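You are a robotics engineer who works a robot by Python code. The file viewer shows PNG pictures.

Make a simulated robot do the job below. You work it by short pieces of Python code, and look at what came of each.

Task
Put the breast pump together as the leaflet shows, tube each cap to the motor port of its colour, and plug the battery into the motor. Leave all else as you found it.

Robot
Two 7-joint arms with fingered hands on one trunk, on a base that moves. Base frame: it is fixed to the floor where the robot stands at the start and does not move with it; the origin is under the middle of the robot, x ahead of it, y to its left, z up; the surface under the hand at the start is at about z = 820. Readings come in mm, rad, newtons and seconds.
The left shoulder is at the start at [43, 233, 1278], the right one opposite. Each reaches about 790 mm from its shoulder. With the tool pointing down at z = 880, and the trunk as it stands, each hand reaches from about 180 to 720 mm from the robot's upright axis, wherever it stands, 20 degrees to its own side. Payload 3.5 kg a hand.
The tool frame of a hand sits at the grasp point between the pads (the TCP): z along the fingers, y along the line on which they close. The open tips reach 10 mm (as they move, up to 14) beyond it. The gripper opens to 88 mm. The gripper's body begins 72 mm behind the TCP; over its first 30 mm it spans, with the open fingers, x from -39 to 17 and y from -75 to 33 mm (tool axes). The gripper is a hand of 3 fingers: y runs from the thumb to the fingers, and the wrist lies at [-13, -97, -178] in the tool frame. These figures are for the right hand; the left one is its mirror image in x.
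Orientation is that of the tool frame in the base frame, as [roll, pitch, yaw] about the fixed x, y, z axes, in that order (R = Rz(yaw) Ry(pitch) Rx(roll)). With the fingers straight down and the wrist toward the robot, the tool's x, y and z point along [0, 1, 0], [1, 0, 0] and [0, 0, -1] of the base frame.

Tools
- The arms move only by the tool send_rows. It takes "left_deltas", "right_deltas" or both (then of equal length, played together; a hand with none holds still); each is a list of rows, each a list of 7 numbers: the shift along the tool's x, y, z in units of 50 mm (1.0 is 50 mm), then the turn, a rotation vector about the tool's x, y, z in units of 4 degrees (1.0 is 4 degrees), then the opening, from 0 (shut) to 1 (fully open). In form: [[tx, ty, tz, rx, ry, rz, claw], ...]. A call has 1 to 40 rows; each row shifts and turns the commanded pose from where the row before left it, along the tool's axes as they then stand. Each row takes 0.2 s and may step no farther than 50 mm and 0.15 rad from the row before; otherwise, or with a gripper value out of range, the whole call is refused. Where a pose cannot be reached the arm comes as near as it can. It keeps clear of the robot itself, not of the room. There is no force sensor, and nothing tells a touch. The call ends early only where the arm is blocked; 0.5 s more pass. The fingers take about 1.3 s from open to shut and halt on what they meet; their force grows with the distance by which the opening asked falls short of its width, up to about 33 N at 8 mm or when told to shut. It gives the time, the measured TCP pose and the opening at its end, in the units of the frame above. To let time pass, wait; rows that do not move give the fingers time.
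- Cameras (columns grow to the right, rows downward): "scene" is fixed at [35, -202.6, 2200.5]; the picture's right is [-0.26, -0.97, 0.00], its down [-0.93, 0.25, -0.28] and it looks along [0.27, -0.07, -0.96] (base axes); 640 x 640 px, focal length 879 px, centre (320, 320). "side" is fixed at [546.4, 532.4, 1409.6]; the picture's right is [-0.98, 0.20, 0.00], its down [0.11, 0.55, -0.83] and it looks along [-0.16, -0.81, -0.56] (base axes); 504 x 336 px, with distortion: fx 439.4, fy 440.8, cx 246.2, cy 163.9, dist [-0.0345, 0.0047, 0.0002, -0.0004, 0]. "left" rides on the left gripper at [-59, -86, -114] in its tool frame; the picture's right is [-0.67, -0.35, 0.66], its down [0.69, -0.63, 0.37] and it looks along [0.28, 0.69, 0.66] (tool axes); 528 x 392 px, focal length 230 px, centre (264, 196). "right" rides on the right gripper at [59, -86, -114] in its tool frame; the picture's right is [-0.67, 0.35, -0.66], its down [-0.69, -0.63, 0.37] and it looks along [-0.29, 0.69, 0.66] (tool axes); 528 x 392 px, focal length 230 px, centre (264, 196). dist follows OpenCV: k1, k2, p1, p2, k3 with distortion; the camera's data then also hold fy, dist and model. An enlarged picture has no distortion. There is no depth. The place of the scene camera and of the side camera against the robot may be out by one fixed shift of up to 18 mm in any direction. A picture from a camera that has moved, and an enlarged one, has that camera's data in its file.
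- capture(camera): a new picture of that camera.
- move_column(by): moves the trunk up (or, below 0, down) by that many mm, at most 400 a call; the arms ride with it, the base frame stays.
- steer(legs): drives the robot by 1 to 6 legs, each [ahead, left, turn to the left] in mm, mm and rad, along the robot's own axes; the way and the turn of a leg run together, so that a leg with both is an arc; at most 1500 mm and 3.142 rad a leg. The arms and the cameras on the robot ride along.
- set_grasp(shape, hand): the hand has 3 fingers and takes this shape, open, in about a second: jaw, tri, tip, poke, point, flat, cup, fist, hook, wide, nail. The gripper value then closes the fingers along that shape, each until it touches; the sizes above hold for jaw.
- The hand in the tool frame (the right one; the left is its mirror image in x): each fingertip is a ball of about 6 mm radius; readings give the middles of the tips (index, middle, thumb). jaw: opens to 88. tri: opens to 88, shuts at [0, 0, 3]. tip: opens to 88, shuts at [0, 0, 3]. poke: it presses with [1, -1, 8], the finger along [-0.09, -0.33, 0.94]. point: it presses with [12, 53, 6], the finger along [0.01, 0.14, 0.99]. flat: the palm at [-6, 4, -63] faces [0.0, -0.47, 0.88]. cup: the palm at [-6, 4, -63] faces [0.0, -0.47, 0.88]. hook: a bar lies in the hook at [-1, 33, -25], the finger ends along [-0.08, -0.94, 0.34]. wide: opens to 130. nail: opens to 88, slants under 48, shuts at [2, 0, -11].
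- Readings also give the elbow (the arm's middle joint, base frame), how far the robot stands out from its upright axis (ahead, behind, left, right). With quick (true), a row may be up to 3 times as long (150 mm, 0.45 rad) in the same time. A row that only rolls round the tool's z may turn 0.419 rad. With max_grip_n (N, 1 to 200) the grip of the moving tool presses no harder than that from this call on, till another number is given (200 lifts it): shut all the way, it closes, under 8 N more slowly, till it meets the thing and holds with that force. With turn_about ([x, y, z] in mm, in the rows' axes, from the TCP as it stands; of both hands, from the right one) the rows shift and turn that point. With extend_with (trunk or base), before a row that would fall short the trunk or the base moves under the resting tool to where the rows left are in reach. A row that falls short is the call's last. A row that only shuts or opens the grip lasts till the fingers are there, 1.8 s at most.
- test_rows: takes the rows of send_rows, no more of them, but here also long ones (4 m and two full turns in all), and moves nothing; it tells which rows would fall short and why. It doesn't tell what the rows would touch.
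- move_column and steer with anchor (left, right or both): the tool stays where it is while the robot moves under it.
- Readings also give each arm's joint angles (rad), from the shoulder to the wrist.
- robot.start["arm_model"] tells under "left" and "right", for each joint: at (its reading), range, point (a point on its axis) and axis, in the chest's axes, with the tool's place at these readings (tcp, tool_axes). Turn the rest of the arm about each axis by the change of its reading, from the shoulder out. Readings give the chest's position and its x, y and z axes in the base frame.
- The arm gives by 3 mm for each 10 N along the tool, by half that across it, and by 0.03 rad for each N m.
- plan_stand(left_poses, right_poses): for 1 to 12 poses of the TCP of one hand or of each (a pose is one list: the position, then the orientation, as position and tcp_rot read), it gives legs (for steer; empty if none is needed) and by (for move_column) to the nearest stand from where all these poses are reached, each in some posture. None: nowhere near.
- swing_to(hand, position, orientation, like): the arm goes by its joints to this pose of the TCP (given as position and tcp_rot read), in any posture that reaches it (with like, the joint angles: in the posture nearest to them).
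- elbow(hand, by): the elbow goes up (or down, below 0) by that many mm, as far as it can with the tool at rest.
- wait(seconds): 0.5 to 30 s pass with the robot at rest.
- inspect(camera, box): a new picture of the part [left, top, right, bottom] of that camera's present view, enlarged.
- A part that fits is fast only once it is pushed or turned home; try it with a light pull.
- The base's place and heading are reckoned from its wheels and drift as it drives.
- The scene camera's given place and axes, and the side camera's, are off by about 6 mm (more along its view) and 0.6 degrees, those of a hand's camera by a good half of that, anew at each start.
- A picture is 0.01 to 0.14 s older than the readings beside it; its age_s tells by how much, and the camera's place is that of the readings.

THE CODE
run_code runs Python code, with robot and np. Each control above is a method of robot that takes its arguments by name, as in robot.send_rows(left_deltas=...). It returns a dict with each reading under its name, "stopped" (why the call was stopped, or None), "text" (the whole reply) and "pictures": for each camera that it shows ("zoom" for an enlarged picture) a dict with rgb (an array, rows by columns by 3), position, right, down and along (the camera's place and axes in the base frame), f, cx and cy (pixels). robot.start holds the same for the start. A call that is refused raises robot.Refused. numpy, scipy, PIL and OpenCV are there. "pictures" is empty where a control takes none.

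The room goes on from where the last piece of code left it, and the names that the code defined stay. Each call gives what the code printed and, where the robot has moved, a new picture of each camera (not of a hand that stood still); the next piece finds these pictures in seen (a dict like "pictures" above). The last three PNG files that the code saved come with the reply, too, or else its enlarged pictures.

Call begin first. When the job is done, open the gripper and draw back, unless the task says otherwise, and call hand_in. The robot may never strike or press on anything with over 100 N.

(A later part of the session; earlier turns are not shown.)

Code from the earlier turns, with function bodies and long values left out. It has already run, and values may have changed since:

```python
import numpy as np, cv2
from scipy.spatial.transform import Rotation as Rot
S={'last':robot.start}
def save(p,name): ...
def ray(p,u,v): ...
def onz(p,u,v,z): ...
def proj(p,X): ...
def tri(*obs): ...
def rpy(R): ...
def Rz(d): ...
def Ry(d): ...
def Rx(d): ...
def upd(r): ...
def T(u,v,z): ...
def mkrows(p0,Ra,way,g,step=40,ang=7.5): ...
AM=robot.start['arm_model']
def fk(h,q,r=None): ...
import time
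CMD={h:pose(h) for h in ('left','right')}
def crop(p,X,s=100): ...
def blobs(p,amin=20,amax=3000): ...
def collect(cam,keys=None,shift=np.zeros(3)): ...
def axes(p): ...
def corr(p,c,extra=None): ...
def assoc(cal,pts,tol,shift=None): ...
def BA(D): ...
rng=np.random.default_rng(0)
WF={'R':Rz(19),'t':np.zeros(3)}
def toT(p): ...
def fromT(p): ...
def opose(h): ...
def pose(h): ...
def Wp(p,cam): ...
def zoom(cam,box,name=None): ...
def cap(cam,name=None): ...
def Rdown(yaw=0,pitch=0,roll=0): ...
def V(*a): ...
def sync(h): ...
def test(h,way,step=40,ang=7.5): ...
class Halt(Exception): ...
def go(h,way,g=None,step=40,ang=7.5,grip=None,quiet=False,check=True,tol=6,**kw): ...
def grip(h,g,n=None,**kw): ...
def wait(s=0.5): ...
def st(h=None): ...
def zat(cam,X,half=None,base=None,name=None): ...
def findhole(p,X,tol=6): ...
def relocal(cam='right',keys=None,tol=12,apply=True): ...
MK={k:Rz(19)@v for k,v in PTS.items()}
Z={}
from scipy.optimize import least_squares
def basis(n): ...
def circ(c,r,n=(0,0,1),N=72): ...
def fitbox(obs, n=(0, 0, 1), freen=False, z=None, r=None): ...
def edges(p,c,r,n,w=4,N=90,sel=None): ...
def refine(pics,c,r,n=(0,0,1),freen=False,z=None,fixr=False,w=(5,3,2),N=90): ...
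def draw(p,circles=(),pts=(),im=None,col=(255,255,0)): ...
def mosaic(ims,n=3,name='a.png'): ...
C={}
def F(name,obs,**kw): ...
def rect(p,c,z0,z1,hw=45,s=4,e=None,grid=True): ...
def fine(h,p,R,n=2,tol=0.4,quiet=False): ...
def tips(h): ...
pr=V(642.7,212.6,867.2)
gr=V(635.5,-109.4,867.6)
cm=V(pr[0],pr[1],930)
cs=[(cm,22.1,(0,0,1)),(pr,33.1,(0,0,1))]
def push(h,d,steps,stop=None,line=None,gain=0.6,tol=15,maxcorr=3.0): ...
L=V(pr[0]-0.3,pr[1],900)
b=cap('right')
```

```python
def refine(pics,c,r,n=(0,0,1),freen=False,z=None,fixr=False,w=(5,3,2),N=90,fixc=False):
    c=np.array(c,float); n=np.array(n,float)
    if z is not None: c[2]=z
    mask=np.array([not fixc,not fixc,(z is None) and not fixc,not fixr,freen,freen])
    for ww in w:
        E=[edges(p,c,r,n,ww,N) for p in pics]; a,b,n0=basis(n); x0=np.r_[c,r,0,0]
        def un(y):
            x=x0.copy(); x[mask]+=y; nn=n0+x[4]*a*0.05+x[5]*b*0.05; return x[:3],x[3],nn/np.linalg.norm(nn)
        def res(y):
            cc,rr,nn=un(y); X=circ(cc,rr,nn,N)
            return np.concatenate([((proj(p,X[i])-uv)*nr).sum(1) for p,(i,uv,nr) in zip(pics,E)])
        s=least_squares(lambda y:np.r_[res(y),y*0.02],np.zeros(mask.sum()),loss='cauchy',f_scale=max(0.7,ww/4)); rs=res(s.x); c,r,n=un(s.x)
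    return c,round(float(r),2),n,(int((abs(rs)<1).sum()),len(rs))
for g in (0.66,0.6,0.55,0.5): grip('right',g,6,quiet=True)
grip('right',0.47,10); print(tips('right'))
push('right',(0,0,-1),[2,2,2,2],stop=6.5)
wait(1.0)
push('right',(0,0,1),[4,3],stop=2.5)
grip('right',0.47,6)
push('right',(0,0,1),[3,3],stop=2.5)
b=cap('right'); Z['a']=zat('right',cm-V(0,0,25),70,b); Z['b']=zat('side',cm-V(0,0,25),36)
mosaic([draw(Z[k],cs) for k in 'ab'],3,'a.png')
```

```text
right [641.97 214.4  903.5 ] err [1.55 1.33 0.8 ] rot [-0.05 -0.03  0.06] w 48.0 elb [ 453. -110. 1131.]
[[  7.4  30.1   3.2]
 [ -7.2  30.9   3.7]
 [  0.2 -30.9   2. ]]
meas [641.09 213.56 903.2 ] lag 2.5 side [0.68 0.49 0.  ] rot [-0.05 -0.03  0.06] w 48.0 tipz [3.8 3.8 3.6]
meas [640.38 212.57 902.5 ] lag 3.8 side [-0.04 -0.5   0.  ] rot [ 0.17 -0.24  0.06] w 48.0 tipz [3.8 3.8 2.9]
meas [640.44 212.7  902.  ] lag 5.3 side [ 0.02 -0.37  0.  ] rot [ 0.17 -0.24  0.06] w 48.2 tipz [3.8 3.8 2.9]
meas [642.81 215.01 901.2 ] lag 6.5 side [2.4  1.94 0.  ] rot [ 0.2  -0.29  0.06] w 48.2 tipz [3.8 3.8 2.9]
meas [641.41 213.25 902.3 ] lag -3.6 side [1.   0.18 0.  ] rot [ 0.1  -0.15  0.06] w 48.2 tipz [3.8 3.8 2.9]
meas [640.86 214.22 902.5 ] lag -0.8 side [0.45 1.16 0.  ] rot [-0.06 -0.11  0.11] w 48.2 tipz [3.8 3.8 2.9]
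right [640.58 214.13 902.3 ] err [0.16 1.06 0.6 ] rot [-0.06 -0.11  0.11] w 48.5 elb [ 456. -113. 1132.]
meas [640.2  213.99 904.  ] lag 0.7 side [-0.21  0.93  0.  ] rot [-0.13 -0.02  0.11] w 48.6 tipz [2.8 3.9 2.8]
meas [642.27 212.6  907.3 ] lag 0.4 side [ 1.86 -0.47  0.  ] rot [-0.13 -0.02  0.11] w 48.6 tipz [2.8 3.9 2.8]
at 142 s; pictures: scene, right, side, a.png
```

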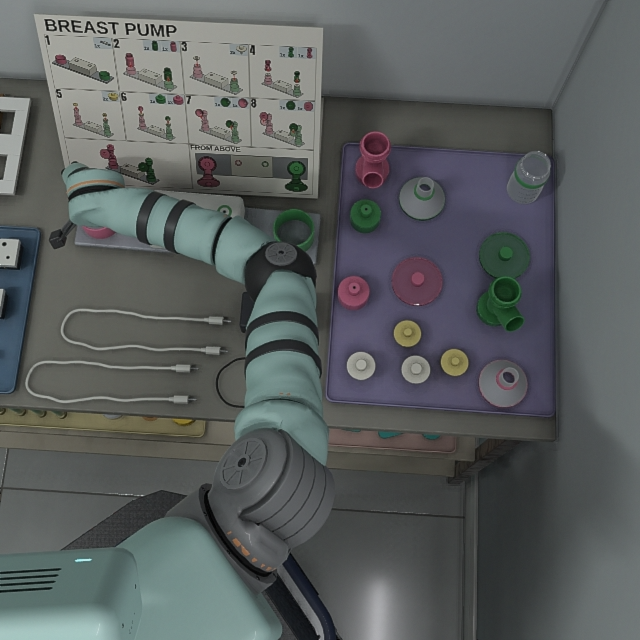

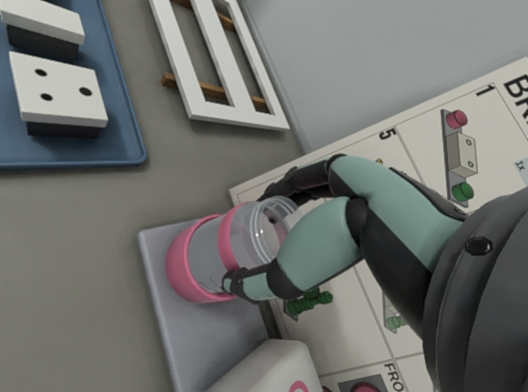

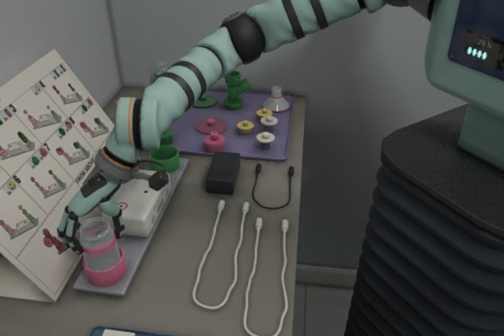

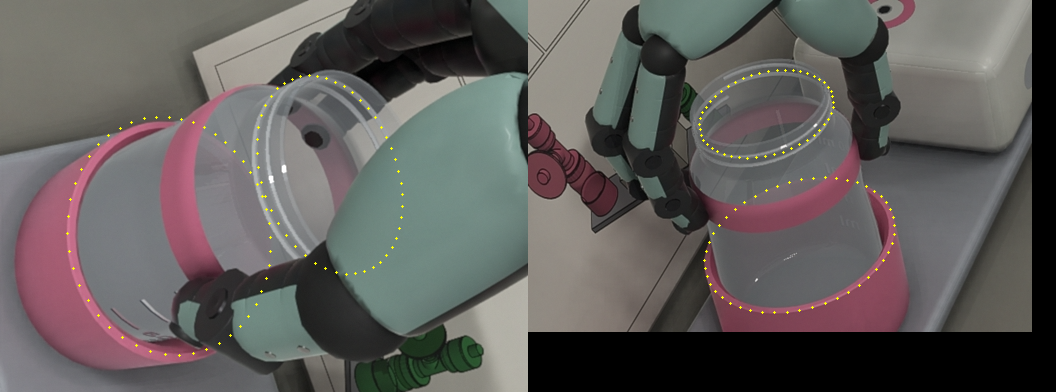

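```python
push('right',(0,0,-1),[4,2],stop=2.0)
grip('right',0.62,quiet=True);grip('right',0.8,quiet=True)
p,R=CMD['right']; go('right',(p+V(0,0,70),None),step=15)
go('right',(V(590,0,1000),Rdown(10))); sync('right')
rec=[]
for i,d in enumerate([(0,0,-3),(0,0,-3),(0,0,-3),(2,0,0),(2,0,0),(-2,0,0),(-2,0,0),(0,2,0),(0,-2,0),(0,0,3)]):
    go('right',(CMD['right'][0]+V(*d),None),quiet=True,check=False)
    p=zat('right',MK['mj'],70); pm,Rm=pose('right')
    uv={k:findhole(p,MK[k],5) for k in('pp','gp','mj')}
    rec.append((CMD['right'],(pm,Rm),p,uv))
    print(pm-CMD['right'][0], np.degrees(Rot.from_matrix(Rm@CMD['right'][1].T).as_rotvec()), np.mean([onz(p,*uv[k],MK[k][2])-MK[k] for k in uv if uv[k] is not None],0), [k for k in uv if uv[k] is None])
```

```text
meas [641.08 214.83 903.6 ] lag -0.1 side [0.66 1.76 0.  ] rot [-0.13 -0.02  0.11] w 48.6 tipz [2.8 3.9 2.8]
meas [642.99 213.9  903.3 ] lag 1.6 side [2.57 0.83 0.  ] rot [-0.06 -0.11  0.11] w 48.6 tipz [2.8 3.9 2.8]
right [640.96 211.5  972.8 ] err [ 0.54 -1.56  1.1 ] rot [-0.06 -0.11  0.11] w 72.1 elb [ 471. -127. 1165.]
right [590.2   -3.69 999.6 ] err [ 0.2  -3.69 -0.4 ] rot [ 0.14 -0.47  0.47] w 72.1 elb [ 430. -305. 1240.]
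[0.34 3.29 1.2 ] [-0.38  0.16 -0.46] [ 0.11 -0.88  0.  ] []
[0.32 2.12 1.3 ] [-0.44  0.15 -0.46] [0.39 0.23 0.  ] []
[1.09 3.56 0.7 ] [-0.44  0.15 -0.46] [0.05 0.96 0.  ] []
[1.36 2.23 0.8 ] [-0.44  0.15 -0.46] [0.23 0.05 0.  ] []
[1.32 4.18 0.8 ] [-0.44  0.15 -0.46] [-0.94  0.55  0.  ] []
[1.42 4.47 1.1 ] [-0.38  0.16 -0.52] [-0.08  0.78  0.  ] []
[1.11 5.04 0.8 ] [-0.38  0.16 -0.46] [-0.09 -0.66  0.  ] []
[2.35 4.96 1.3 ] [-0.44  0.15 -0.52] [-0.36 -0.47  0.  ] []
[1.28 3.62 1.2 ] [-0.38  0.16 -0.46] [-0.29  0.63  0.  ] []
[1.64 5.02 1.6 ] [-0.44  0.15 -0.46] [-0.26  0.85  0.  ] []
at 154 s; pictures: scene, right, side, 389_zoom.png, 392_zoom.png, 395_zoom.png
```

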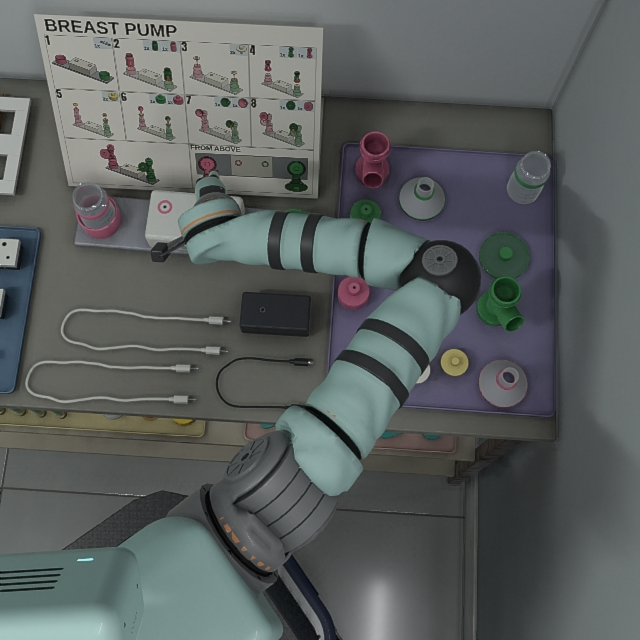

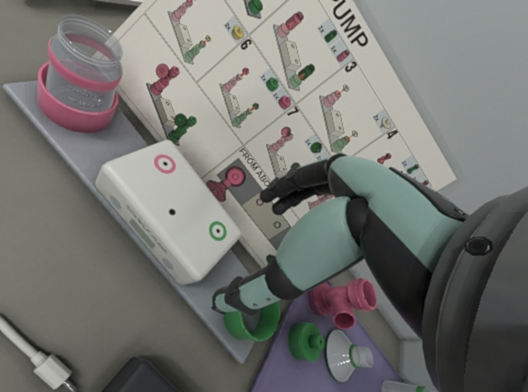

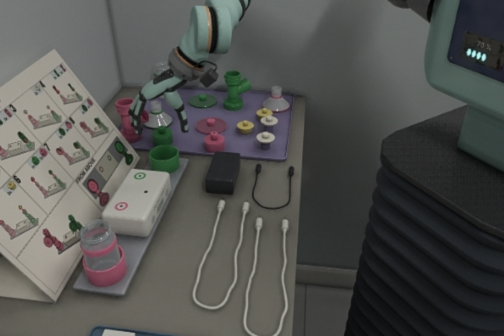

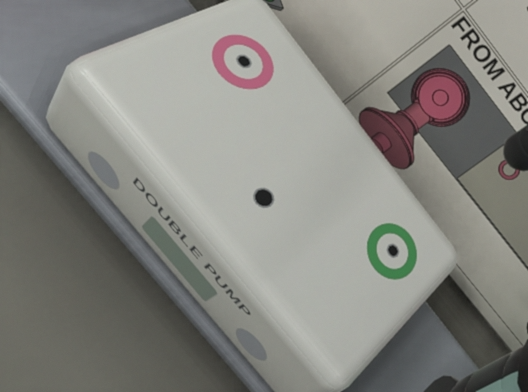

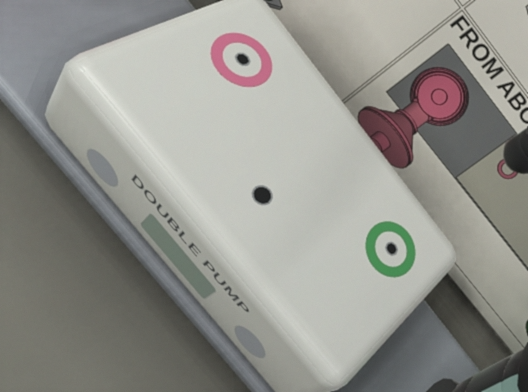

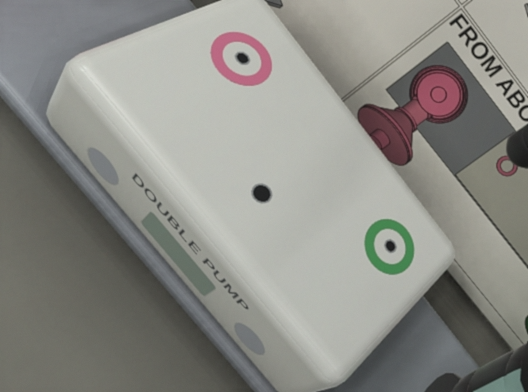

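```python
for i,d in enumerate([(0,0,-3),(0,0,-3),(0,0,3),(0,0,3),(0,0,0)]):
    go('right',(CMD['right'][0]+V(*d),None),quiet=True,check=False)
    for j in range(3):
        if j: wait(0.5)
        p=zat('right',MK['mj'],70); pm,Rm=pose('right')
        uv={k:findhole(p,MK[k],5) for k in('pp','gp','mj')}
        e=np.mean([onz(p,*uv[k],MK[k][2])-MK[k] for k in uv if uv[k] is not None],0)
        print(i,j,S['last']['clock'],pm-CMD['right'][0],'vis',e,'true',pm-CMD['right'][0]-e,S['last']['chest position'])
save(cap('side'),'a.png')
```

```text
0 0 154.4 [1.82 3.28 1.  ] vis [-0.81 -0.67  0.  ] true [2.64 3.95 1.  ] [-6.4, 19.3, 1253.9]
0 1 154.9 [1.6  3.31 1.1 ] vis [-0.69 -0.62  0.  ] true [2.29 3.92 1.1 ] [-6.5, 19.4, 1254.0]
0 2 155.4 [1.6  3.31 1.1 ] vis [-0.72 -0.63  0.  ] true [2.32 3.94 1.1 ] [-6.5, 19.4, 1254.0]
1 0 155.9 [1.96 2.27 1.  ] vis [-0.21 -0.18  0.  ] true [2.17 2.45 1.  ] [-6.5, 19.3, 1253.9]
1 1 156.4 [1.9  2.46 1.1 ] vis [-0.31 -0.13  0.  ] true [2.2  2.59 1.1 ] [-6.5, 19.4, 1254.0]
1 2 156.9 [1.9  2.46 1.1 ] vis [-0.2  -0.12  0.  ] true [2.1  2.58 1.1 ] [-6.5, 19.4, 1254.0]
2 0 157.6 [2.58 3.86 1.1 ] vis [ 0.81 -0.39  0.  ] true [1.76 4.24 1.1 ] [-6.4, 19.4, 1254.0]
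2 1 158.1 [2.8  3.83 1.4 ] vis [ 0.88 -0.1   0.  ] true [1.91 3.93 1.4 ] [-6.4, 19.4, 1254.0]
2 2 158.6 [2.7 3.8 1.3] vis [ 0.95 -0.07  0.  ] true [1.76 3.87 1.3 ] [-6.5, 19.4, 1254.0]
3 0 159.1 [2.7 3.8 1.2] vis [ 0.15 -1.08  0.  ] true [2.55 4.88 1.2 ] [-6.5, 19.4, 1254.0]
3 1 159.6 [2.86 3.96 1.2 ] vis [-0.02 -1.17  0.  ] true [2.88 5.13 1.2 ] [-6.4, 19.4, 1254.0]
3 2 160.1 [2.86 3.96 1.2 ] vis [ 0.   -1.17  0.  ] true [2.86 5.12 1.2 ] [-6.4, 19.4, 1254.0]
4 0 160.4 [2.86 3.96 1.2 ] vis [-0.   -1.15  0.  ] true [2.86 5.11 1.2 ] [-6.5, 19.4, 1254.0]
4 1 160.9 [2.86 3.96 1.2 ] vis [-0.01 -1.16  0.  ] true [2.87 5.12 1.2 ] [-6.5, 19.4, 1254.0]
4 2 161.4 [2.86 3.96 1.2 ] vis [-0.01 -1.16  0.  ] true [2.86 5.12 1.2 ] [-6.5, 19.4, 1254.0]
at 161 s; pictures: scene, side, a.png
```

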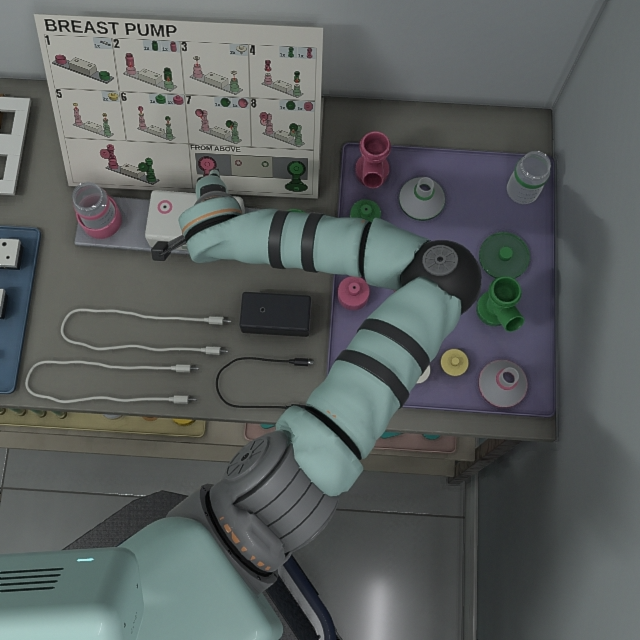

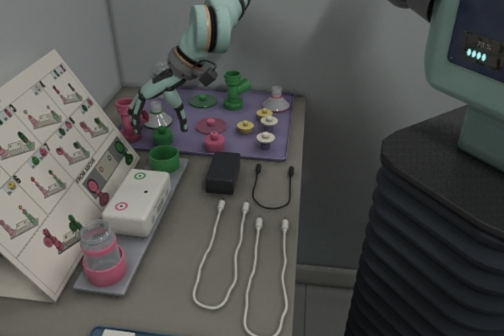

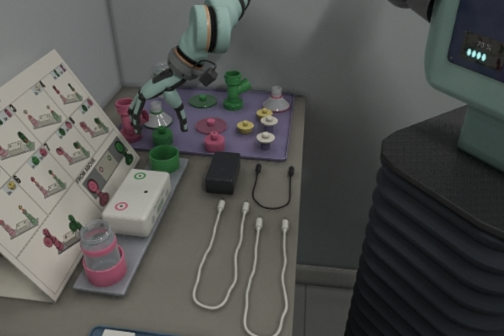

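```python
def camfix(obs):
    # obs: (pic,uv,X) -> shift of the camera position that explains them (orientation kept)
    A=np.zeros((3,3)); b=np.zeros(3)
    for p,uv,X in obs:
        o,d=ray(p,*uv); M=np.eye(3)-np.outer(d,d); A+=M; b+=M@(X-o)
    return np.linalg.solve(A,b)
for (pc,Rc),(pm,Rm),p,uv in rec:
    s=camfix([(p,uv[k],MK[k]) for k in uv]); print(pc,'meas-cmd',pm-pc,'true-meas',s,'true-cmd',pm+s-pc)
```

```text
[590.2   -3.69 996.6 ] meas-cmd [0.34 3.29 1.2 ] true-meas [ 0.04  0.88 -0.23] true-cmd [0.38 4.17 0.97]
[590.2   -3.69 993.6 ] meas-cmd [0.32 2.12 1.3 ] true-meas [ 0.5  -0.19 -1.4 ] true-cmd [ 0.82  1.94 -0.1 ]
[590.2   -3.69 990.6 ] meas-cmd [1.09 3.56 0.7 ] true-meas [-0.44 -0.97  0.6 ] true-cmd [0.66 2.58 1.3 ]
[592.2   -3.69 990.6 ] meas-cmd [1.36 2.23 0.8 ] true-meas [-0.34 -0.05  0.18] true-cmd [1.01 2.17 0.98]
[594.2   -3.69 990.6 ] meas-cmd [1.32 4.18 0.8 ] true-meas [ 1.11 -0.54 -0.26] true-cmd [2.43 3.64 0.54]
[592.2   -3.69 990.6 ] meas-cmd [1.42 4.47 1.1 ] true-meas [ 0.23 -0.77 -0.22] true-cmd [1.65 3.7  0.88]
[590.2   -3.69 990.6 ] meas-cmd [1.11 5.04 0.8 ] true-meas [-0.18  0.65  0.41] true-cmd [0.93 5.7  1.21]
[590.2   -1.69 990.6 ] meas-cmd [2.35 4.96 1.3 ] true-meas [0.26 0.47 0.16] true-cmd [2.61 5.43 1.46]
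[590.2   -3.69 990.6 ] meas-cmd [1.28 3.62 1.2 ] true-meas [ 0.31 -0.62 -0.03] true-cmd [1.59 3.   1.17]
[590.2   -3.69 993.6 ] meas-cmd [1.64 5.02 1.6 ] true-meas [ 0.26 -0.85 -0.01] true-cmd [1.91 4.17 1.59]
at 161 s; pictures: none, as the robot has not moved
```

```python
sync('right')
go('right',[(V(600,-150,1040),Rdown(0)),(V(690,-420,1060),Rdown(-20))])
r=upd(robot.move_column(by=-60)); sync('right'); sync('left'); st(); print(r['chest position'],r['chest axes'],r['trunk travel left (down, up)'])
c=C['gbot'][0].copy(); R=Rdown(-20)
print(test('right',[(V(c[0],c[1],990),R),(V(c[0],c[1],895),None)]))
wait(0.5)
b=cap('right'); Z['a']=zat('right',c,40,b); Z['b']=zat('side',c)
print(refine([Z['a']],c,22.1,z=923.5,fixr=True,w=(8,5,3)), refine([Z['b']],c,22.1,z=923.5,fixr=True,w=(4,3)),c)
mosaic([draw(Z[k],[(c,22.1,(0,0,1))]) for k in 'ab'],2,'a.png')
```

```text
right [ 690.63 -420.53 1059.1 ] err [ 0.63 -0.53 -0.9 ] rot [0.16 0.1  0.28] w 72.1 elb [ 352. -351. 1384.]
left [ 72.26 481.87 990.  ] x [-0.36  0.93  0.01] y [ 0.93  0.36 -0.  ] z [-0.  0. -1.] w 87.6 J [ 0.33  2.02 -0.56  2.51  1.14 -0.65  1.17] el [-272.  471. 1311.]
right [ 692.36 -420.03  999.3 ] x [0.34 0.94 0.  ] y [ 0.94 -0.34 -0.  ] z [-0.  0. -1.] w 72.1 J [ 0.44  2.13 -1.32  1.39  2.23 -0.38  0.56] el [ 355. -341. 1327.]
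[7.8, 22.6, 1194.5] [[0.9362, 0.3391, -0.0925], [-0.3405, 0.9402, 0.0008], [0.0873, 0.0307, 0.9957]] [-270.0, 184.0]
every row is in reach
(array([ 746.45, -486.55,  923.5 ]), 22.1, array([0., 0., 1.]), (71, 84)) (array([ 747.61, -489.53,  923.5 ]), 22.1, array([0., 0., 1.]), (60, 81)) [ 747.52 -489.45  923.55]
at 166 s; pictures: scene, right, left, side, a.png
```

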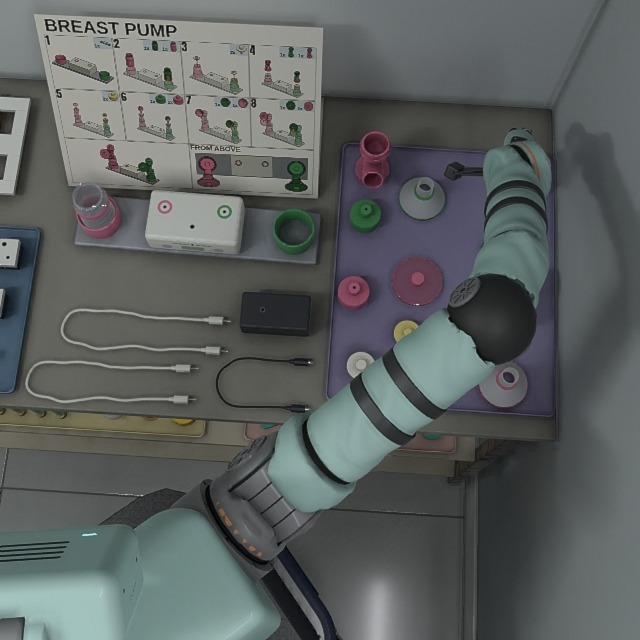

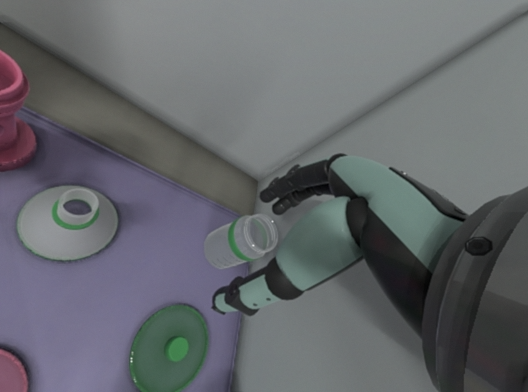

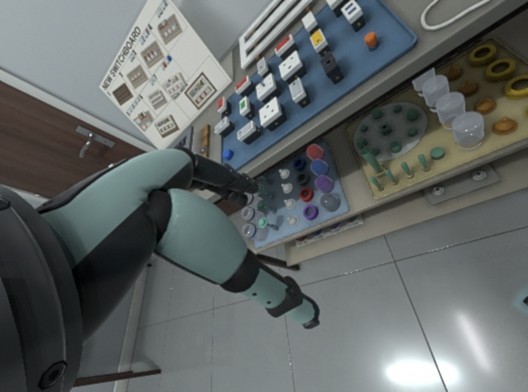

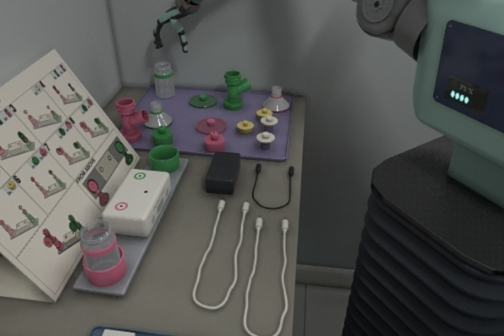

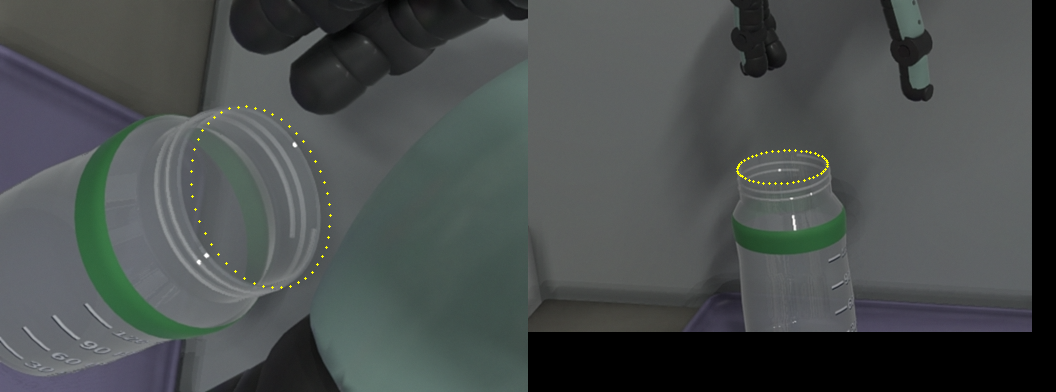

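```python
c=V(747,-488,923.5); R=Rdown(-22)
grip('right',0.85,quiet=True)
go('right',(V(c[0],c[1]+8,960),R),step=20); fine('right',V(c[0],c[1],945),R,n=1)
go('right',(V(c[0],c[1],897),R),step=10); sync('right')
for g in (0.72,0.64,0.57,0.48):
    r=grip('right',g,6,quiet=True); print(g,r['right_width'],tips('right').tolist())
b=cap('right'); Z['a']=zat('right',c-V(0,0,25),80,b); Z['b']=zat('side',c-V(0,0,15))
mosaic([draw(Z[k],[(c,22.1,(0,0,1))]) for k in 'ab'],2,'a.png')
```

```text
right [ 745.27 -481.78  959.8 ] err [-1.73 -1.78 -0.2 ] rot [0.14 0.04 0.04] w 76.4 elb [ 405. -336. 1229.]
fine right [ 745.94 -487.69  944.7 ] err [-1.06  0.31 -0.3 ] rot [ 0.11 -0.02 -0.07] elb [ 410. -334. 1214.]
right [ 748.11 -486.3   896.5 ] err [ 1.11  1.7  -0.5 ] rot [ 0.14  0.04 -0.07] w 76.4 elb [ 415. -330. 1170.]
0.72 63.2 [[7.0, 37.9, 2.8], [-6.9, 38.3, 3.6], [0.3, -37.1, 2.7]]
0.64 56.4 [[7.6, 33.8, 2.4], [-6.9, 33.5, 4.1], [-0.5, -33.2, 3.0]]
0.57 49.5 [[6.8, 31.2, 2.5], [-7.1, 30.2, 2.7], [0.3, -32.0, 3.9]]
0.48 50.1 [[6.9, 30.4, 4.1], [-7.4, 31.6, 3.9], [0.3, -32.0, 3.9]]
at 175 s; pictures: scene, right, side, a.png
```

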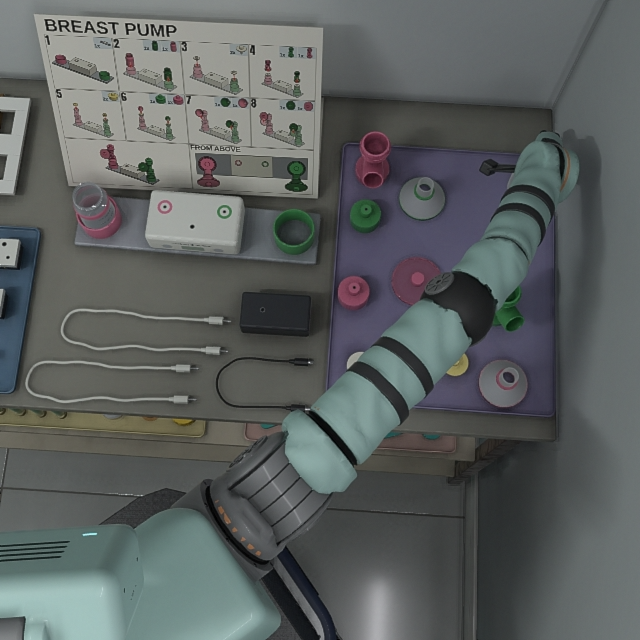

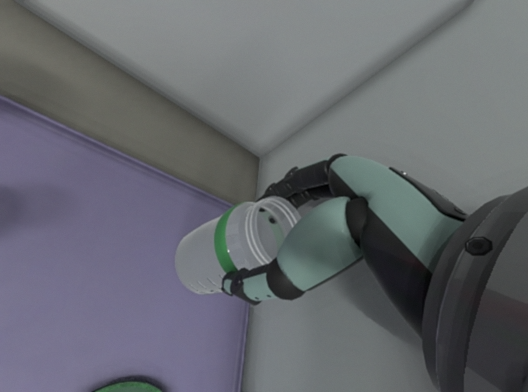

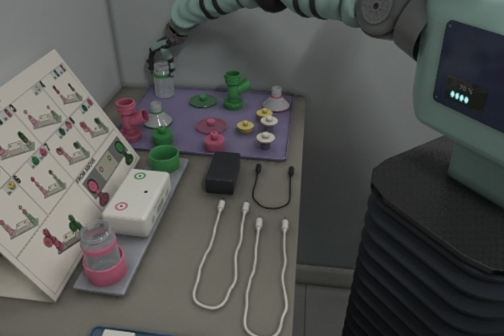

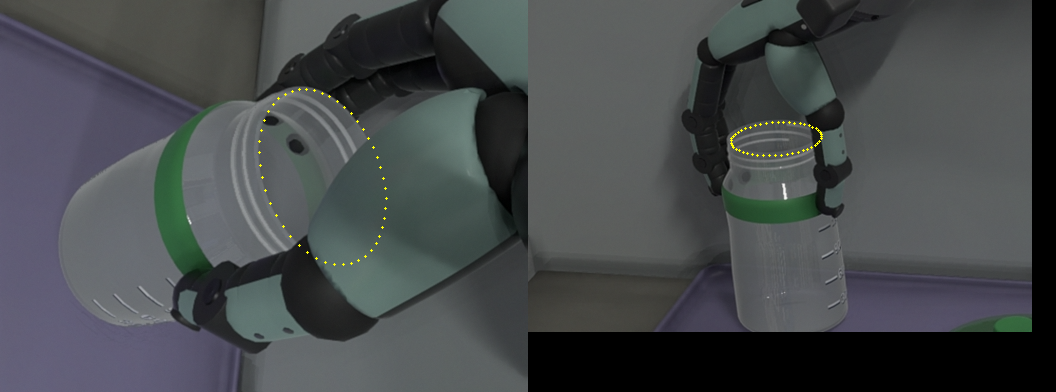

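```python
p,R=CMD['right']
go('right',[(p+V(0,1,16),None,4),(p+V(-10,30,70),None,20),(V(690,-400,1025),Rdown(-15),25),(V(636,-110,1010),Rdown(0),30)])
R=Rdown(0); fine('right',V(gr[0],gr[1],953),R)
wait(0.5); p,R=pose('right'); cm=p+R@V(0,0,-27)
b=cap('right'); Z['a']=zat('right',cm-V(0,0,55),90,b); Z['b']=zat('side',cm-V(0,0,65),45)
cs=[(cm,22.1,(0,0,1)),(cm-V(0,0,25.5),28,(0,0,1)),(cm-V(0,0,96),28,(0,0,1)),(gr,33.1,(0,0,1))]
mosaic([draw(Z[k],cs) for k in 'ab'],3,'a.png')
```

```text
right [ 636.96 -108.97 1007.  ] err [ 0.96  1.03 -3.  ] rot [-0.29  0.03  0.21] w 50.0 elb [ 381. -364. 1198.]
fine right [ 635.09 -108.78  952.9 ] err [-0.41  0.62 -0.1 ] rot [ 0.23  0.15 -0.36] elb [ 379. -362. 1158.]
at 183 s; pictures: scene, right, side, a.png
```

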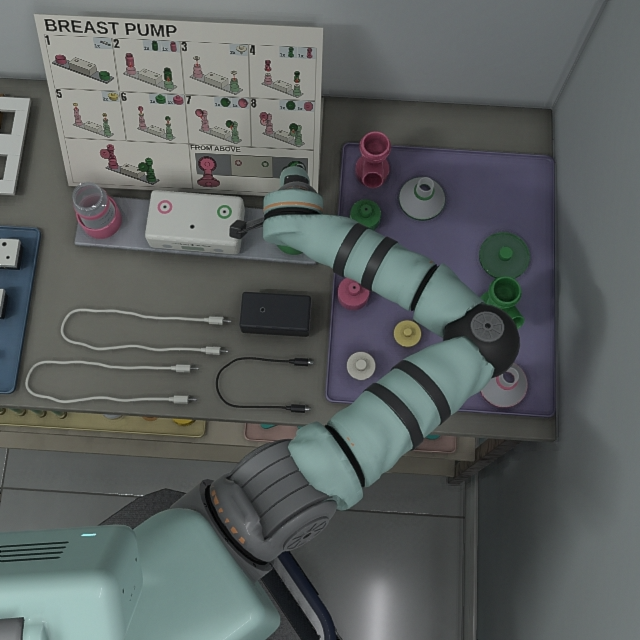

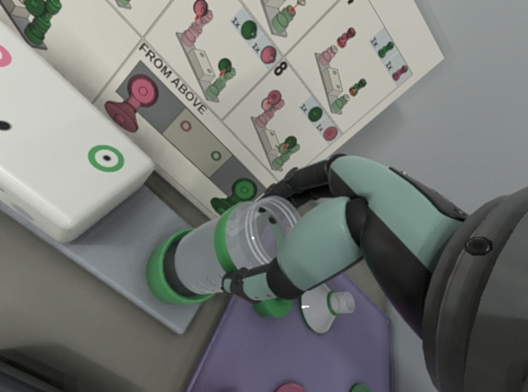

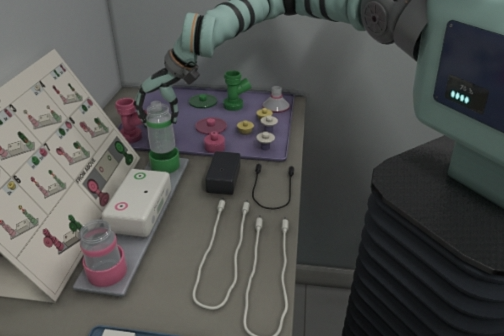

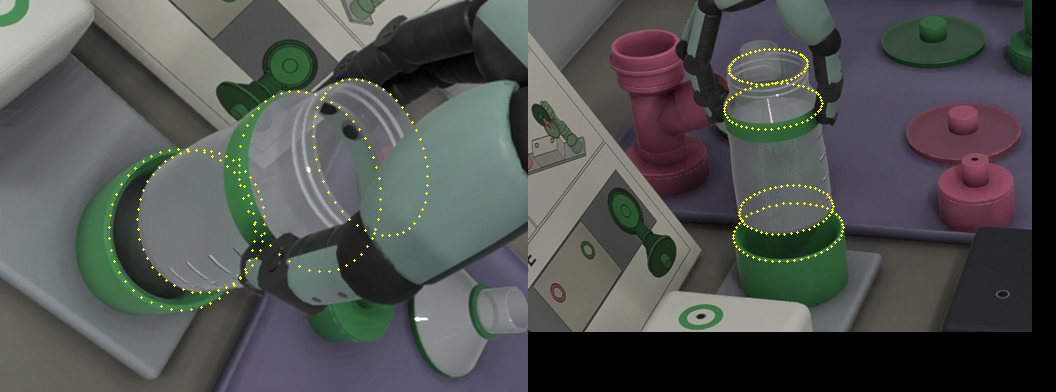

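```python
L=V(gr[0]-0.8,gr[1],900)
push('right',(0,0,-1),[8,10,14,10,5,3,2,2],stop=3.2,line=L,gain=0.3)
push('right',(0,0,1),[2])
grip('right',0.62,quiet=True);grip('right',0.8,quiet=True)
p,R=CMD['right']; go('right',(p+V(0,0,80),None),step=15)
r=upd(robot.move_column(by=60)); sync('right'); sync('left')
go('right',(V(480,-300,1040),Rdown(-10)))
wait(0.5)
ims=[]
for k,cc in(('pB',V(643.5,213,929.6)),('gB',V(635.5,-109.4,929.8))):
    a=zat('scene',cc); d=zat('side',cc); C[k]=refine([a,d],cc,22.1,fixr=True,w=(8,5,3))[:3]; print(k,C[k]); ims+=[draw(a,[C[k]])[120:520,120:520],draw(d,[C[k]])]
mosaic(ims,4)
```

```text
meas [ 635.07 -109.63  945.9 ] lag 1.0 side [ 0.37 -0.23  0.  ] rot [ 0.06 -0.06 -0.11] w 49.3 tipz [4.1 3.7 3.1]
meas [ 633.01 -109.5   936.3 ] lag 1.4 side [-1.69 -0.1   0.  ] rot [ 0.06 -0.06 -0.11] w 49.3 tipz [4.1 3.7 3.1]
meas [ 634.64 -110.21  922.3 ] lag 1.4 side [-0.06 -0.81  0.  ] rot [ 0.    0.06 -0.11] w 49.3 tipz [4.1 3.7 3.1]
meas [ 634.95 -109.89  911.9 ] lag 1.0 side [ 0.25 -0.49  0.  ] rot [ 0.06 -0.06 -0.11] w 49.3 tipz [4.1 3.7 3.1]
meas [ 635.13 -109.19  907.6 ] lag 1.7 side [0.43 0.21 0.  ] rot [0.06 0.06 0.06] w 49.3 tipz [4.1 3.7 3.1]
meas [ 635.22 -109.15  905.3 ] lag 2.4 side [0.52 0.25 0.  ] rot [0.11 0.06 0.06] w 49.3 tipz [4.1 3.7 3.1]
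meas [ 634.9  -108.84  903.9 ] lag 3.0 side [0.2  0.56 0.  ] rot [ 0.06 -0.    0.06] w 48.8 tipz [4.1 2.9 2. ]
meas [ 634.49 -108.88  903.8 ] lag 4.9 side [-0.21  0.52  0.  ] rot [-0.   -0.24 -0.17] w 48.7 tipz [4.1 2.9 2.3]
meas [ 634.34 -109.04  904.1 ] lag -3.2 side [-0.65 -0.3   0.  ] rot [-0.   -0.18 -0.17] w 48.5 tipz [4.1 2.9 2.3]
right [ 634.82 -109.82  983.6 ] err [-0.16 -1.08  2.7 ] rot [-0.06 -0.06  0.06] w 70.6 elb [ 382. -363. 1185.]
right [ 481.53 -300.21 1038.3 ] err [ 1.53 -0.21 -1.7 ] rot [-0.05 -0.26  0.13] w 70.6 elb [ 256. -337. 1473.]
pB (array([644.  , 211.82, 927.92]), 22.1, array([0., 0., 1.]))
gB (array([ 636.08, -111.12,  926.83]), 22.1, array([0., 0., 1.]))
at 196 s; pictures: scene, right, left, side
```

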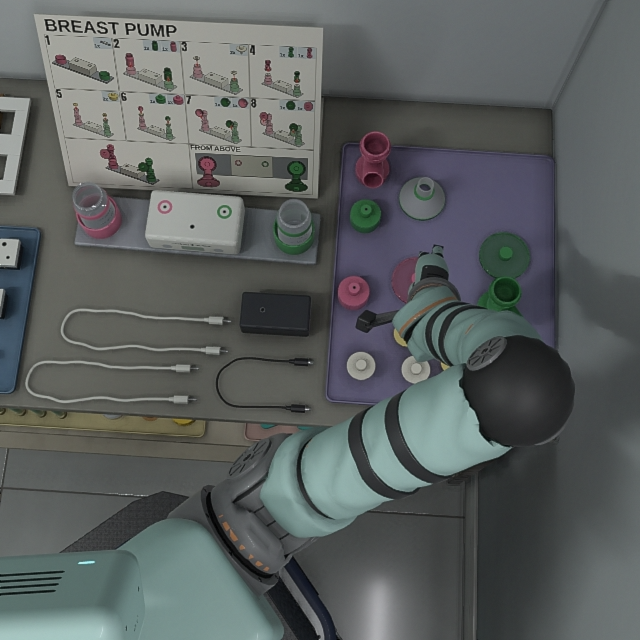

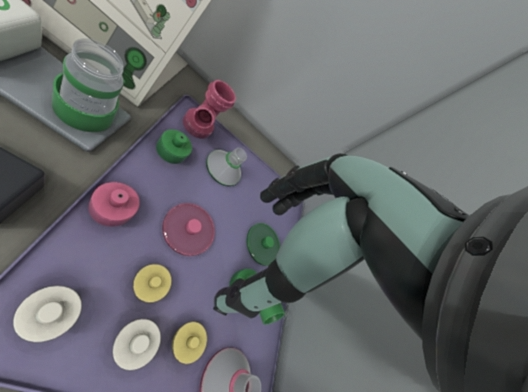

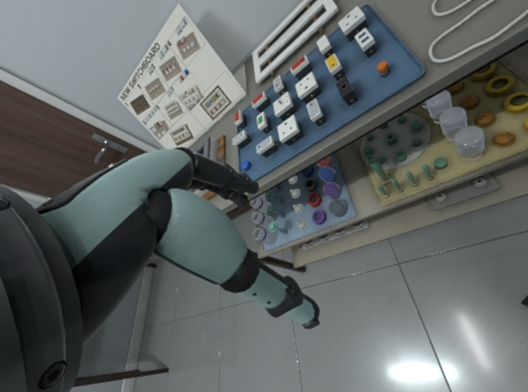

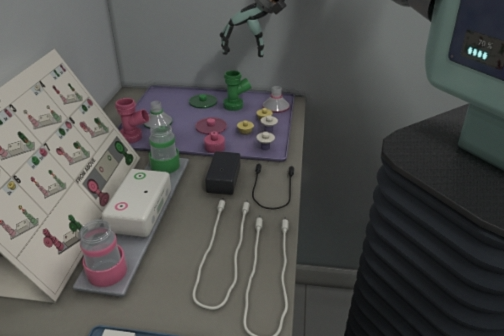

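```python
ims=[]
print('band on tray', refine([Z['s2'],Z['d1']],V(748.1,-404,898),28,w=(4,3,2)), refine([Z['s2'],Z['d1']],V(748.1,-404,886),28,w=(4,3,2)))
for k,cc in(('pB',V(643.5,213,929.6)),('gB',V(635.5,-109.4,929.8))):
    a=zat('scene',cc); d=zat('side',cc-V(0,0,10))
    f=refine([a,d],cc,22.1,fixr=True,z=929.7,w=(3,2)); C[k]=f[:3]; print(k,f)
    f2=refine([a,d],cc-V(0,0,25.5),28,w=(5,3,2)); f3=refine([a,d],cc-V(0,0,37.5),28,w=(5,3,2)); print(f2,f3)
    ims+=[draw(a,[C[k],f2,f3])[120:520,120:520],draw(d,[C[k],f2,f3])]
mosaic(ims,2)
```

```text
band on tray (array([ 747.24, -403.45,  899.17]), 28.12, array([0., 0., 1.]), (73, 97)) (array([ 747.93, -403.88,  888.76]), 27.85, array([0., 0., 1.]), (128, 139))
pB (array([643.76, 213.47, 929.7 ]), 22.1, array([0., 0., 1.]), (87, 115))
(array([644.25, 212.87, 904.57]), 28.38, array([0., 0., 1.]), (87, 117)) (array([643.26, 213.1 , 890.47]), 28.34, array([0., 0., 1.]), (25, 44))
gB (array([ 635.82, -109.48,  929.7 ]), 22.1, array([0., 0., 1.]), (34, 66))
(array([ 635.32, -109.09,  904.84]), 28.3, array([0., 0., 1.]), (39, 67)) (array([ 635.48, -109.92,  890.86]), 28.25, array([0., 0., 1.]), (30, 52))
at 196 s; pictures: a.png
```

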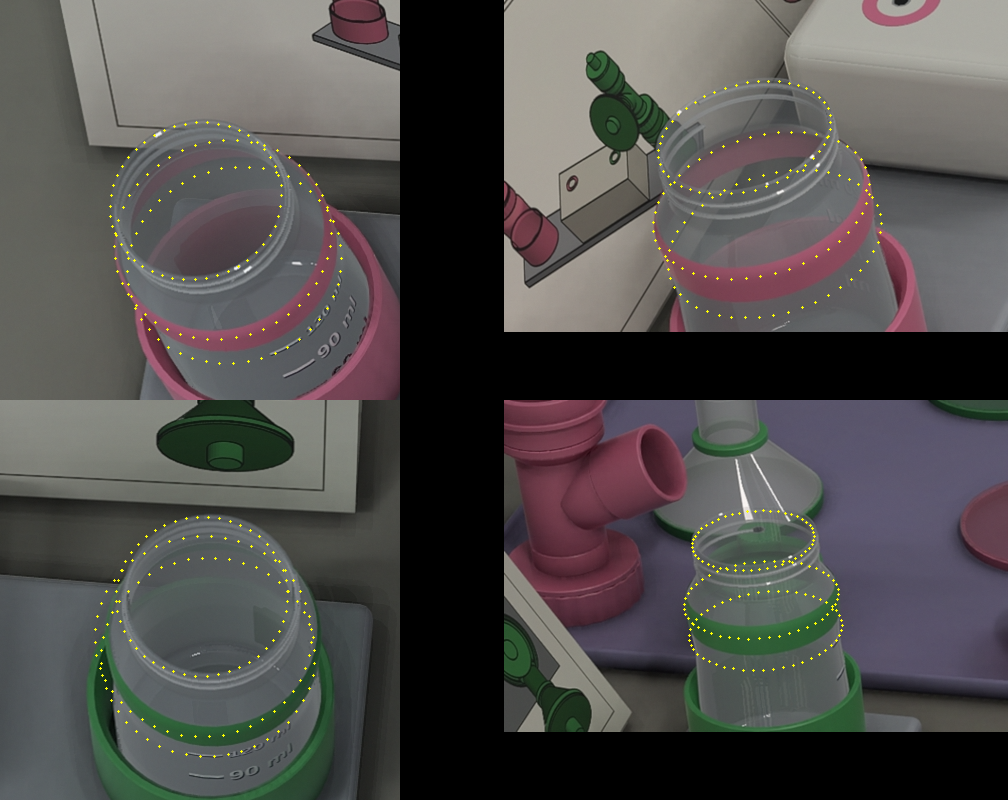

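```python
def multi(pics,c,parts,n=(0,0,1),freen=False,z=None,w=(6,4,2),N=90):
    # coaxial circles: parts = [(offset along axis, radius)]
    c=np.array(c,float); n=np.array(n,float)
    if z is not None: c[2]=z
    mask=np.array([True,True,z is None,freen,freen])
    for ww in w:
        E=[[edges(p,c+n*o,r,n,ww,N) for o,r in parts] for p in pics]; a,b,n0=basis(n); x0=np.r_[c,0,0]
        def un(y):
            x=x0.copy(); x[mask]+=y; nn=n0+x[3]*a*0.03+x[4]*b*0.03; return x[:3],nn/np.linalg.norm(nn)
        def res(y):
            cc,nn=un(y); Xs=[circ(cc+nn*o,r,nn,N) for o,r in parts]
            return np.concatenate([((proj(p,X[i])-uv)*nr).sum(1) for p,Ep in zip(pics,E) for X,(i,uv,nr) in zip(Xs,Ep)])
        s=least_squares(lambda y:np.r_[res(y),y*0.02],np.zeros(mask.sum()),loss='cauchy',f_scale=max(0.7,ww/4)); rs=res(s.x); c,n=un(s.x)
    return c,n,(int((abs(rs)<1).sum()),len(rs))
def cl(c,parts,n=(0,0,1)): return [(np.array(c)+np.array(n)*o,r,n) for o,r in parts]
BOT=[(0,22.1),(-24.6,28.1),(-34.9,28.0)]
ims=[]
for k,cc in(('pB',V(644,213,929.6)),('gB',V(636,-111.2,929.8))):
    a=zat('scene',cc); d=zat('side',cc-V(0,0,10))
    f=multi([a,d],cc,BOT); print(k,f); C[k]=(f[0],22.1,(0,0,1))
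    ims+=[draw(a,cl(f[0],BOT))[120:520,120:520],draw(d,cl(f[0],BOT))]
mosaic(ims,2)
for k in('v1','v2','y1','y2'):
    c=C[k][0]
    print(k,[(y,test('right',[(V(c[0],c[1],960),Rdown(y)),(V(c[0],c[1],c[2]+9),None)])[:90]) for y in(0,-30)])
```

```text
pB (array([644.24, 212.9 , 930.54]), array([0., 0., 1.]), (314, 390))
gB (array([ 636.18, -111.63,  930.95]), array([0., 0., 1.]), (276, 334))
v1 [(0, 'right hand would fall short: row 3, 4 (row 3: joint 2, 4 at its end (1 is at the shoulder)'), (-30, 'right hand would fall short: row 2, 3, 4 (row 2: joint 4 at its end (1 is at the shoulder)')]
v2 [(0, 'right hand would fall short: row 6 (row 6: joint 3, 7 at its end (1 is at the shoulder); s'), (-30, 'right hand would fall short: row 5, 6 (row 5: joint 3, 7 at its end (1 is at the shoulder)')]
y1 [(0, 'every row is in reach'), (-30, 'every row is in reach')]
y2 [(0, 'right hand would fall short: row 6, 7 (row 6: joint 3, 7 at its end (1 is at the shoulder)'), (-30, 'right hand would fall short: row 6, 7 (row 6: joint 3, 7 at its end (1 is at the shoulder)')]
at 196 s; pictures: scene, side, a.png
```

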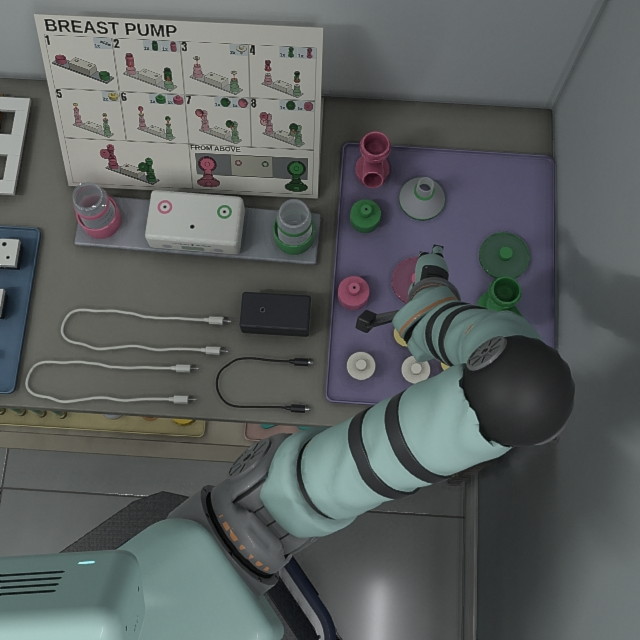

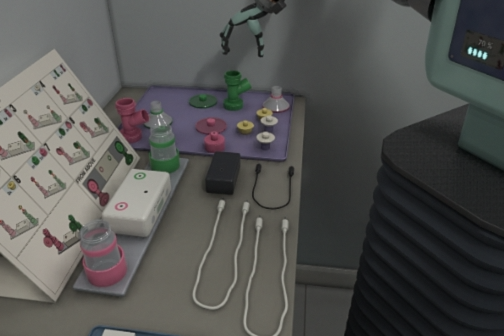

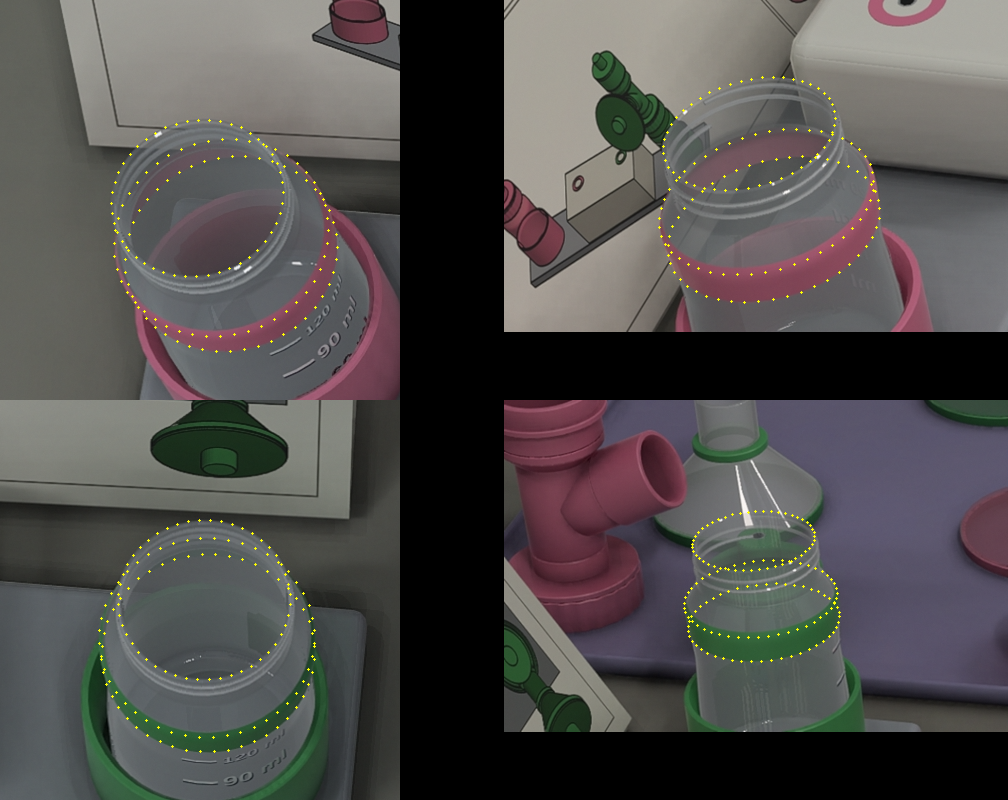

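```python
def fkT(h,q,dz=0):
    p,R,pts,axs=fk(h,q); return toT(p)+V(0,0,dz),WF['R']@R,toT(pts)+V(0,0,dz),axs@WF['R'].T
def ik(h,p,R,q0,dz=0,it=60):
    lo,hi=np.array(AM[h]['range']).T; q=np.array(q0,float)
    for i in range(it):
        pp,RR,pts,axs=fkT(h,q,dz); e=np.r_[(p-pp)/300,Rot.from_matrix(R@RR.T).as_rotvec()]
        if np.linalg.norm(e)<1e-3: return q
        J=np.vstack([np.cross(axs,pp-pts).T/300,axs.T]); dq=J.T@np.linalg.solve(J@J.T+1e-3*np.eye(6),e)
        q=np.clip(q+dq*min(1,0.5/np.abs(dq).max()),lo,hi)
    return None
def margin(h,q):
    lo,hi=np.array(AM[h]['range']).T; return np.minimum(q-lo,hi-q).min()
def sols(h,p,R,dz=0,n=25):
    lo,hi=np.array(AM[h]['range']).T; o=[]
    for i in range(n):
        q=ik(h,p,R,lo+(hi-lo)*rng.random(7),dz,30)
        if q is not None: o.append(q)
    return sorted(o,key=lambda q:-margin(h,q))
st('right')
t0=time.time()
c=C['v1'][0]
for y in(-60,-30,0,30,60,90):
    s=sols('right',V(c[0],c[1],865),Rdown(y),n=20)
    print(y,len(s),[(q.round(2),fkT('right',q)[2][3].round(0)) for q in s[:2]])
print(time.time()-t0)
```

```text
right [ 481.47 -300.33 1038.4 ] x [0.17 0.99 0.  ] y [ 0.99 -0.17  0.  ] z [ 0. -0. -1.] w 70.6 J [ 0.48  2.52 -1.55  2.42  0.23 -0.47  2.48] el [ 254. -338. 1469.]
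-60 5 [(array([-0.55,  0.67,  0.04,  2.3 ,  0.89, -2.34,  2.75]), array([ 173., -373., 1054.])), (array([ 0.09,  1.59, -1.05,  2.33,  1.14, -1.84, -2.83]), array([ 377., -364., 1238.]))]
-30 3 [(array([ 1.15, -0.25,  2.48,  2.37,  0.38, -1.37, -0.75]), array([ 293.,   88., 1092.])), (array([ 1.21, -0.19,  2.55,  2.37,  0.39, -1.37, -0.84]), array([ 313.,   87., 1105.]))]
0 5 [(array([-0.91,  0.72,  0.2 ,  2.31,  0.47, -1.08,  1.31]), array([ 111., -421., 1129.])), (array([-0.64,  0.03,  0.57,  2.33,  0.72, -1.35,  0.52]), array([  36., -269., 1009.]))]
30 10 [(array([-0.49, -0.03,  0.86,  2.22,  1.27, -1.6 , -0.17]), array([  62., -240.,  986.])), (array([ 0.24,  1.87, -1.64,  2.24,  2.07,  0.81, -0.82]), array([ 363., -368., 1318.]))]
60 12 [(array([ 0.4 ,  1.9 , -1.78,  2.08,  1.37,  0.54, -0.42]), array([ 363., -366., 1326.])), (array([ 0.05,  1.9 , -1.41,  2.08,  1.39,  0.53, -0.41]), array([ 360., -369., 1326.]))]
90 8 [(array([-0.89,  1.73, -0.21,  1.88, -0.11,  0.48,  0.66]), array([ 329., -398., 1303.])), (array([-0.91,  1.27,  0.18,  1.88,  2.3 , -0.79, -1.33]), array([ 238., -442., 1225.]))]
1.2371826171875
at 196 s; pictures: none, as the robot has not moved
```

```python
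for k in('v1','v2','y1','y2'):
    c=C[k][0]
    for y in(30,45,60): print(k,y,test('right',[(V(520,-250,1000),Rdown(y)),(V(c[0],c[1],920),Rdown(y)),(V(c[0],c[1],c[2]+9),None)])[:150])
```

```text
v1 30 every row is in reach
v1 45 every row is in reach
v1 60 every row is in reach
v2 30 right hand would fall short: row 10 (row 10: joint 2, 3 at its end (1 is at the shoulder); short by 25.0 mm and 0.0 rad; another posture of the arm re
v2 45 every row is in reach
v2 60 every row is in reach
y1 30 right hand would fall short: row 10, 11 (row 10: joint 3, 7 at its end (1 is at the shoulder); short by 23.0 mm and 0.017 rad; another posture of the 
y1 45 every row is in reach
y1 60 every row is in reach
y2 30 right hand would fall short: row 11 (row 11: joint 2, 3 at its end (1 is at the shoulder); short by 32.0 mm and 0.0 rad; another posture of the arm re
y2 45 every row is in reach
y2 60 every row is in reach
at 196 s; pictures: scene, side
```

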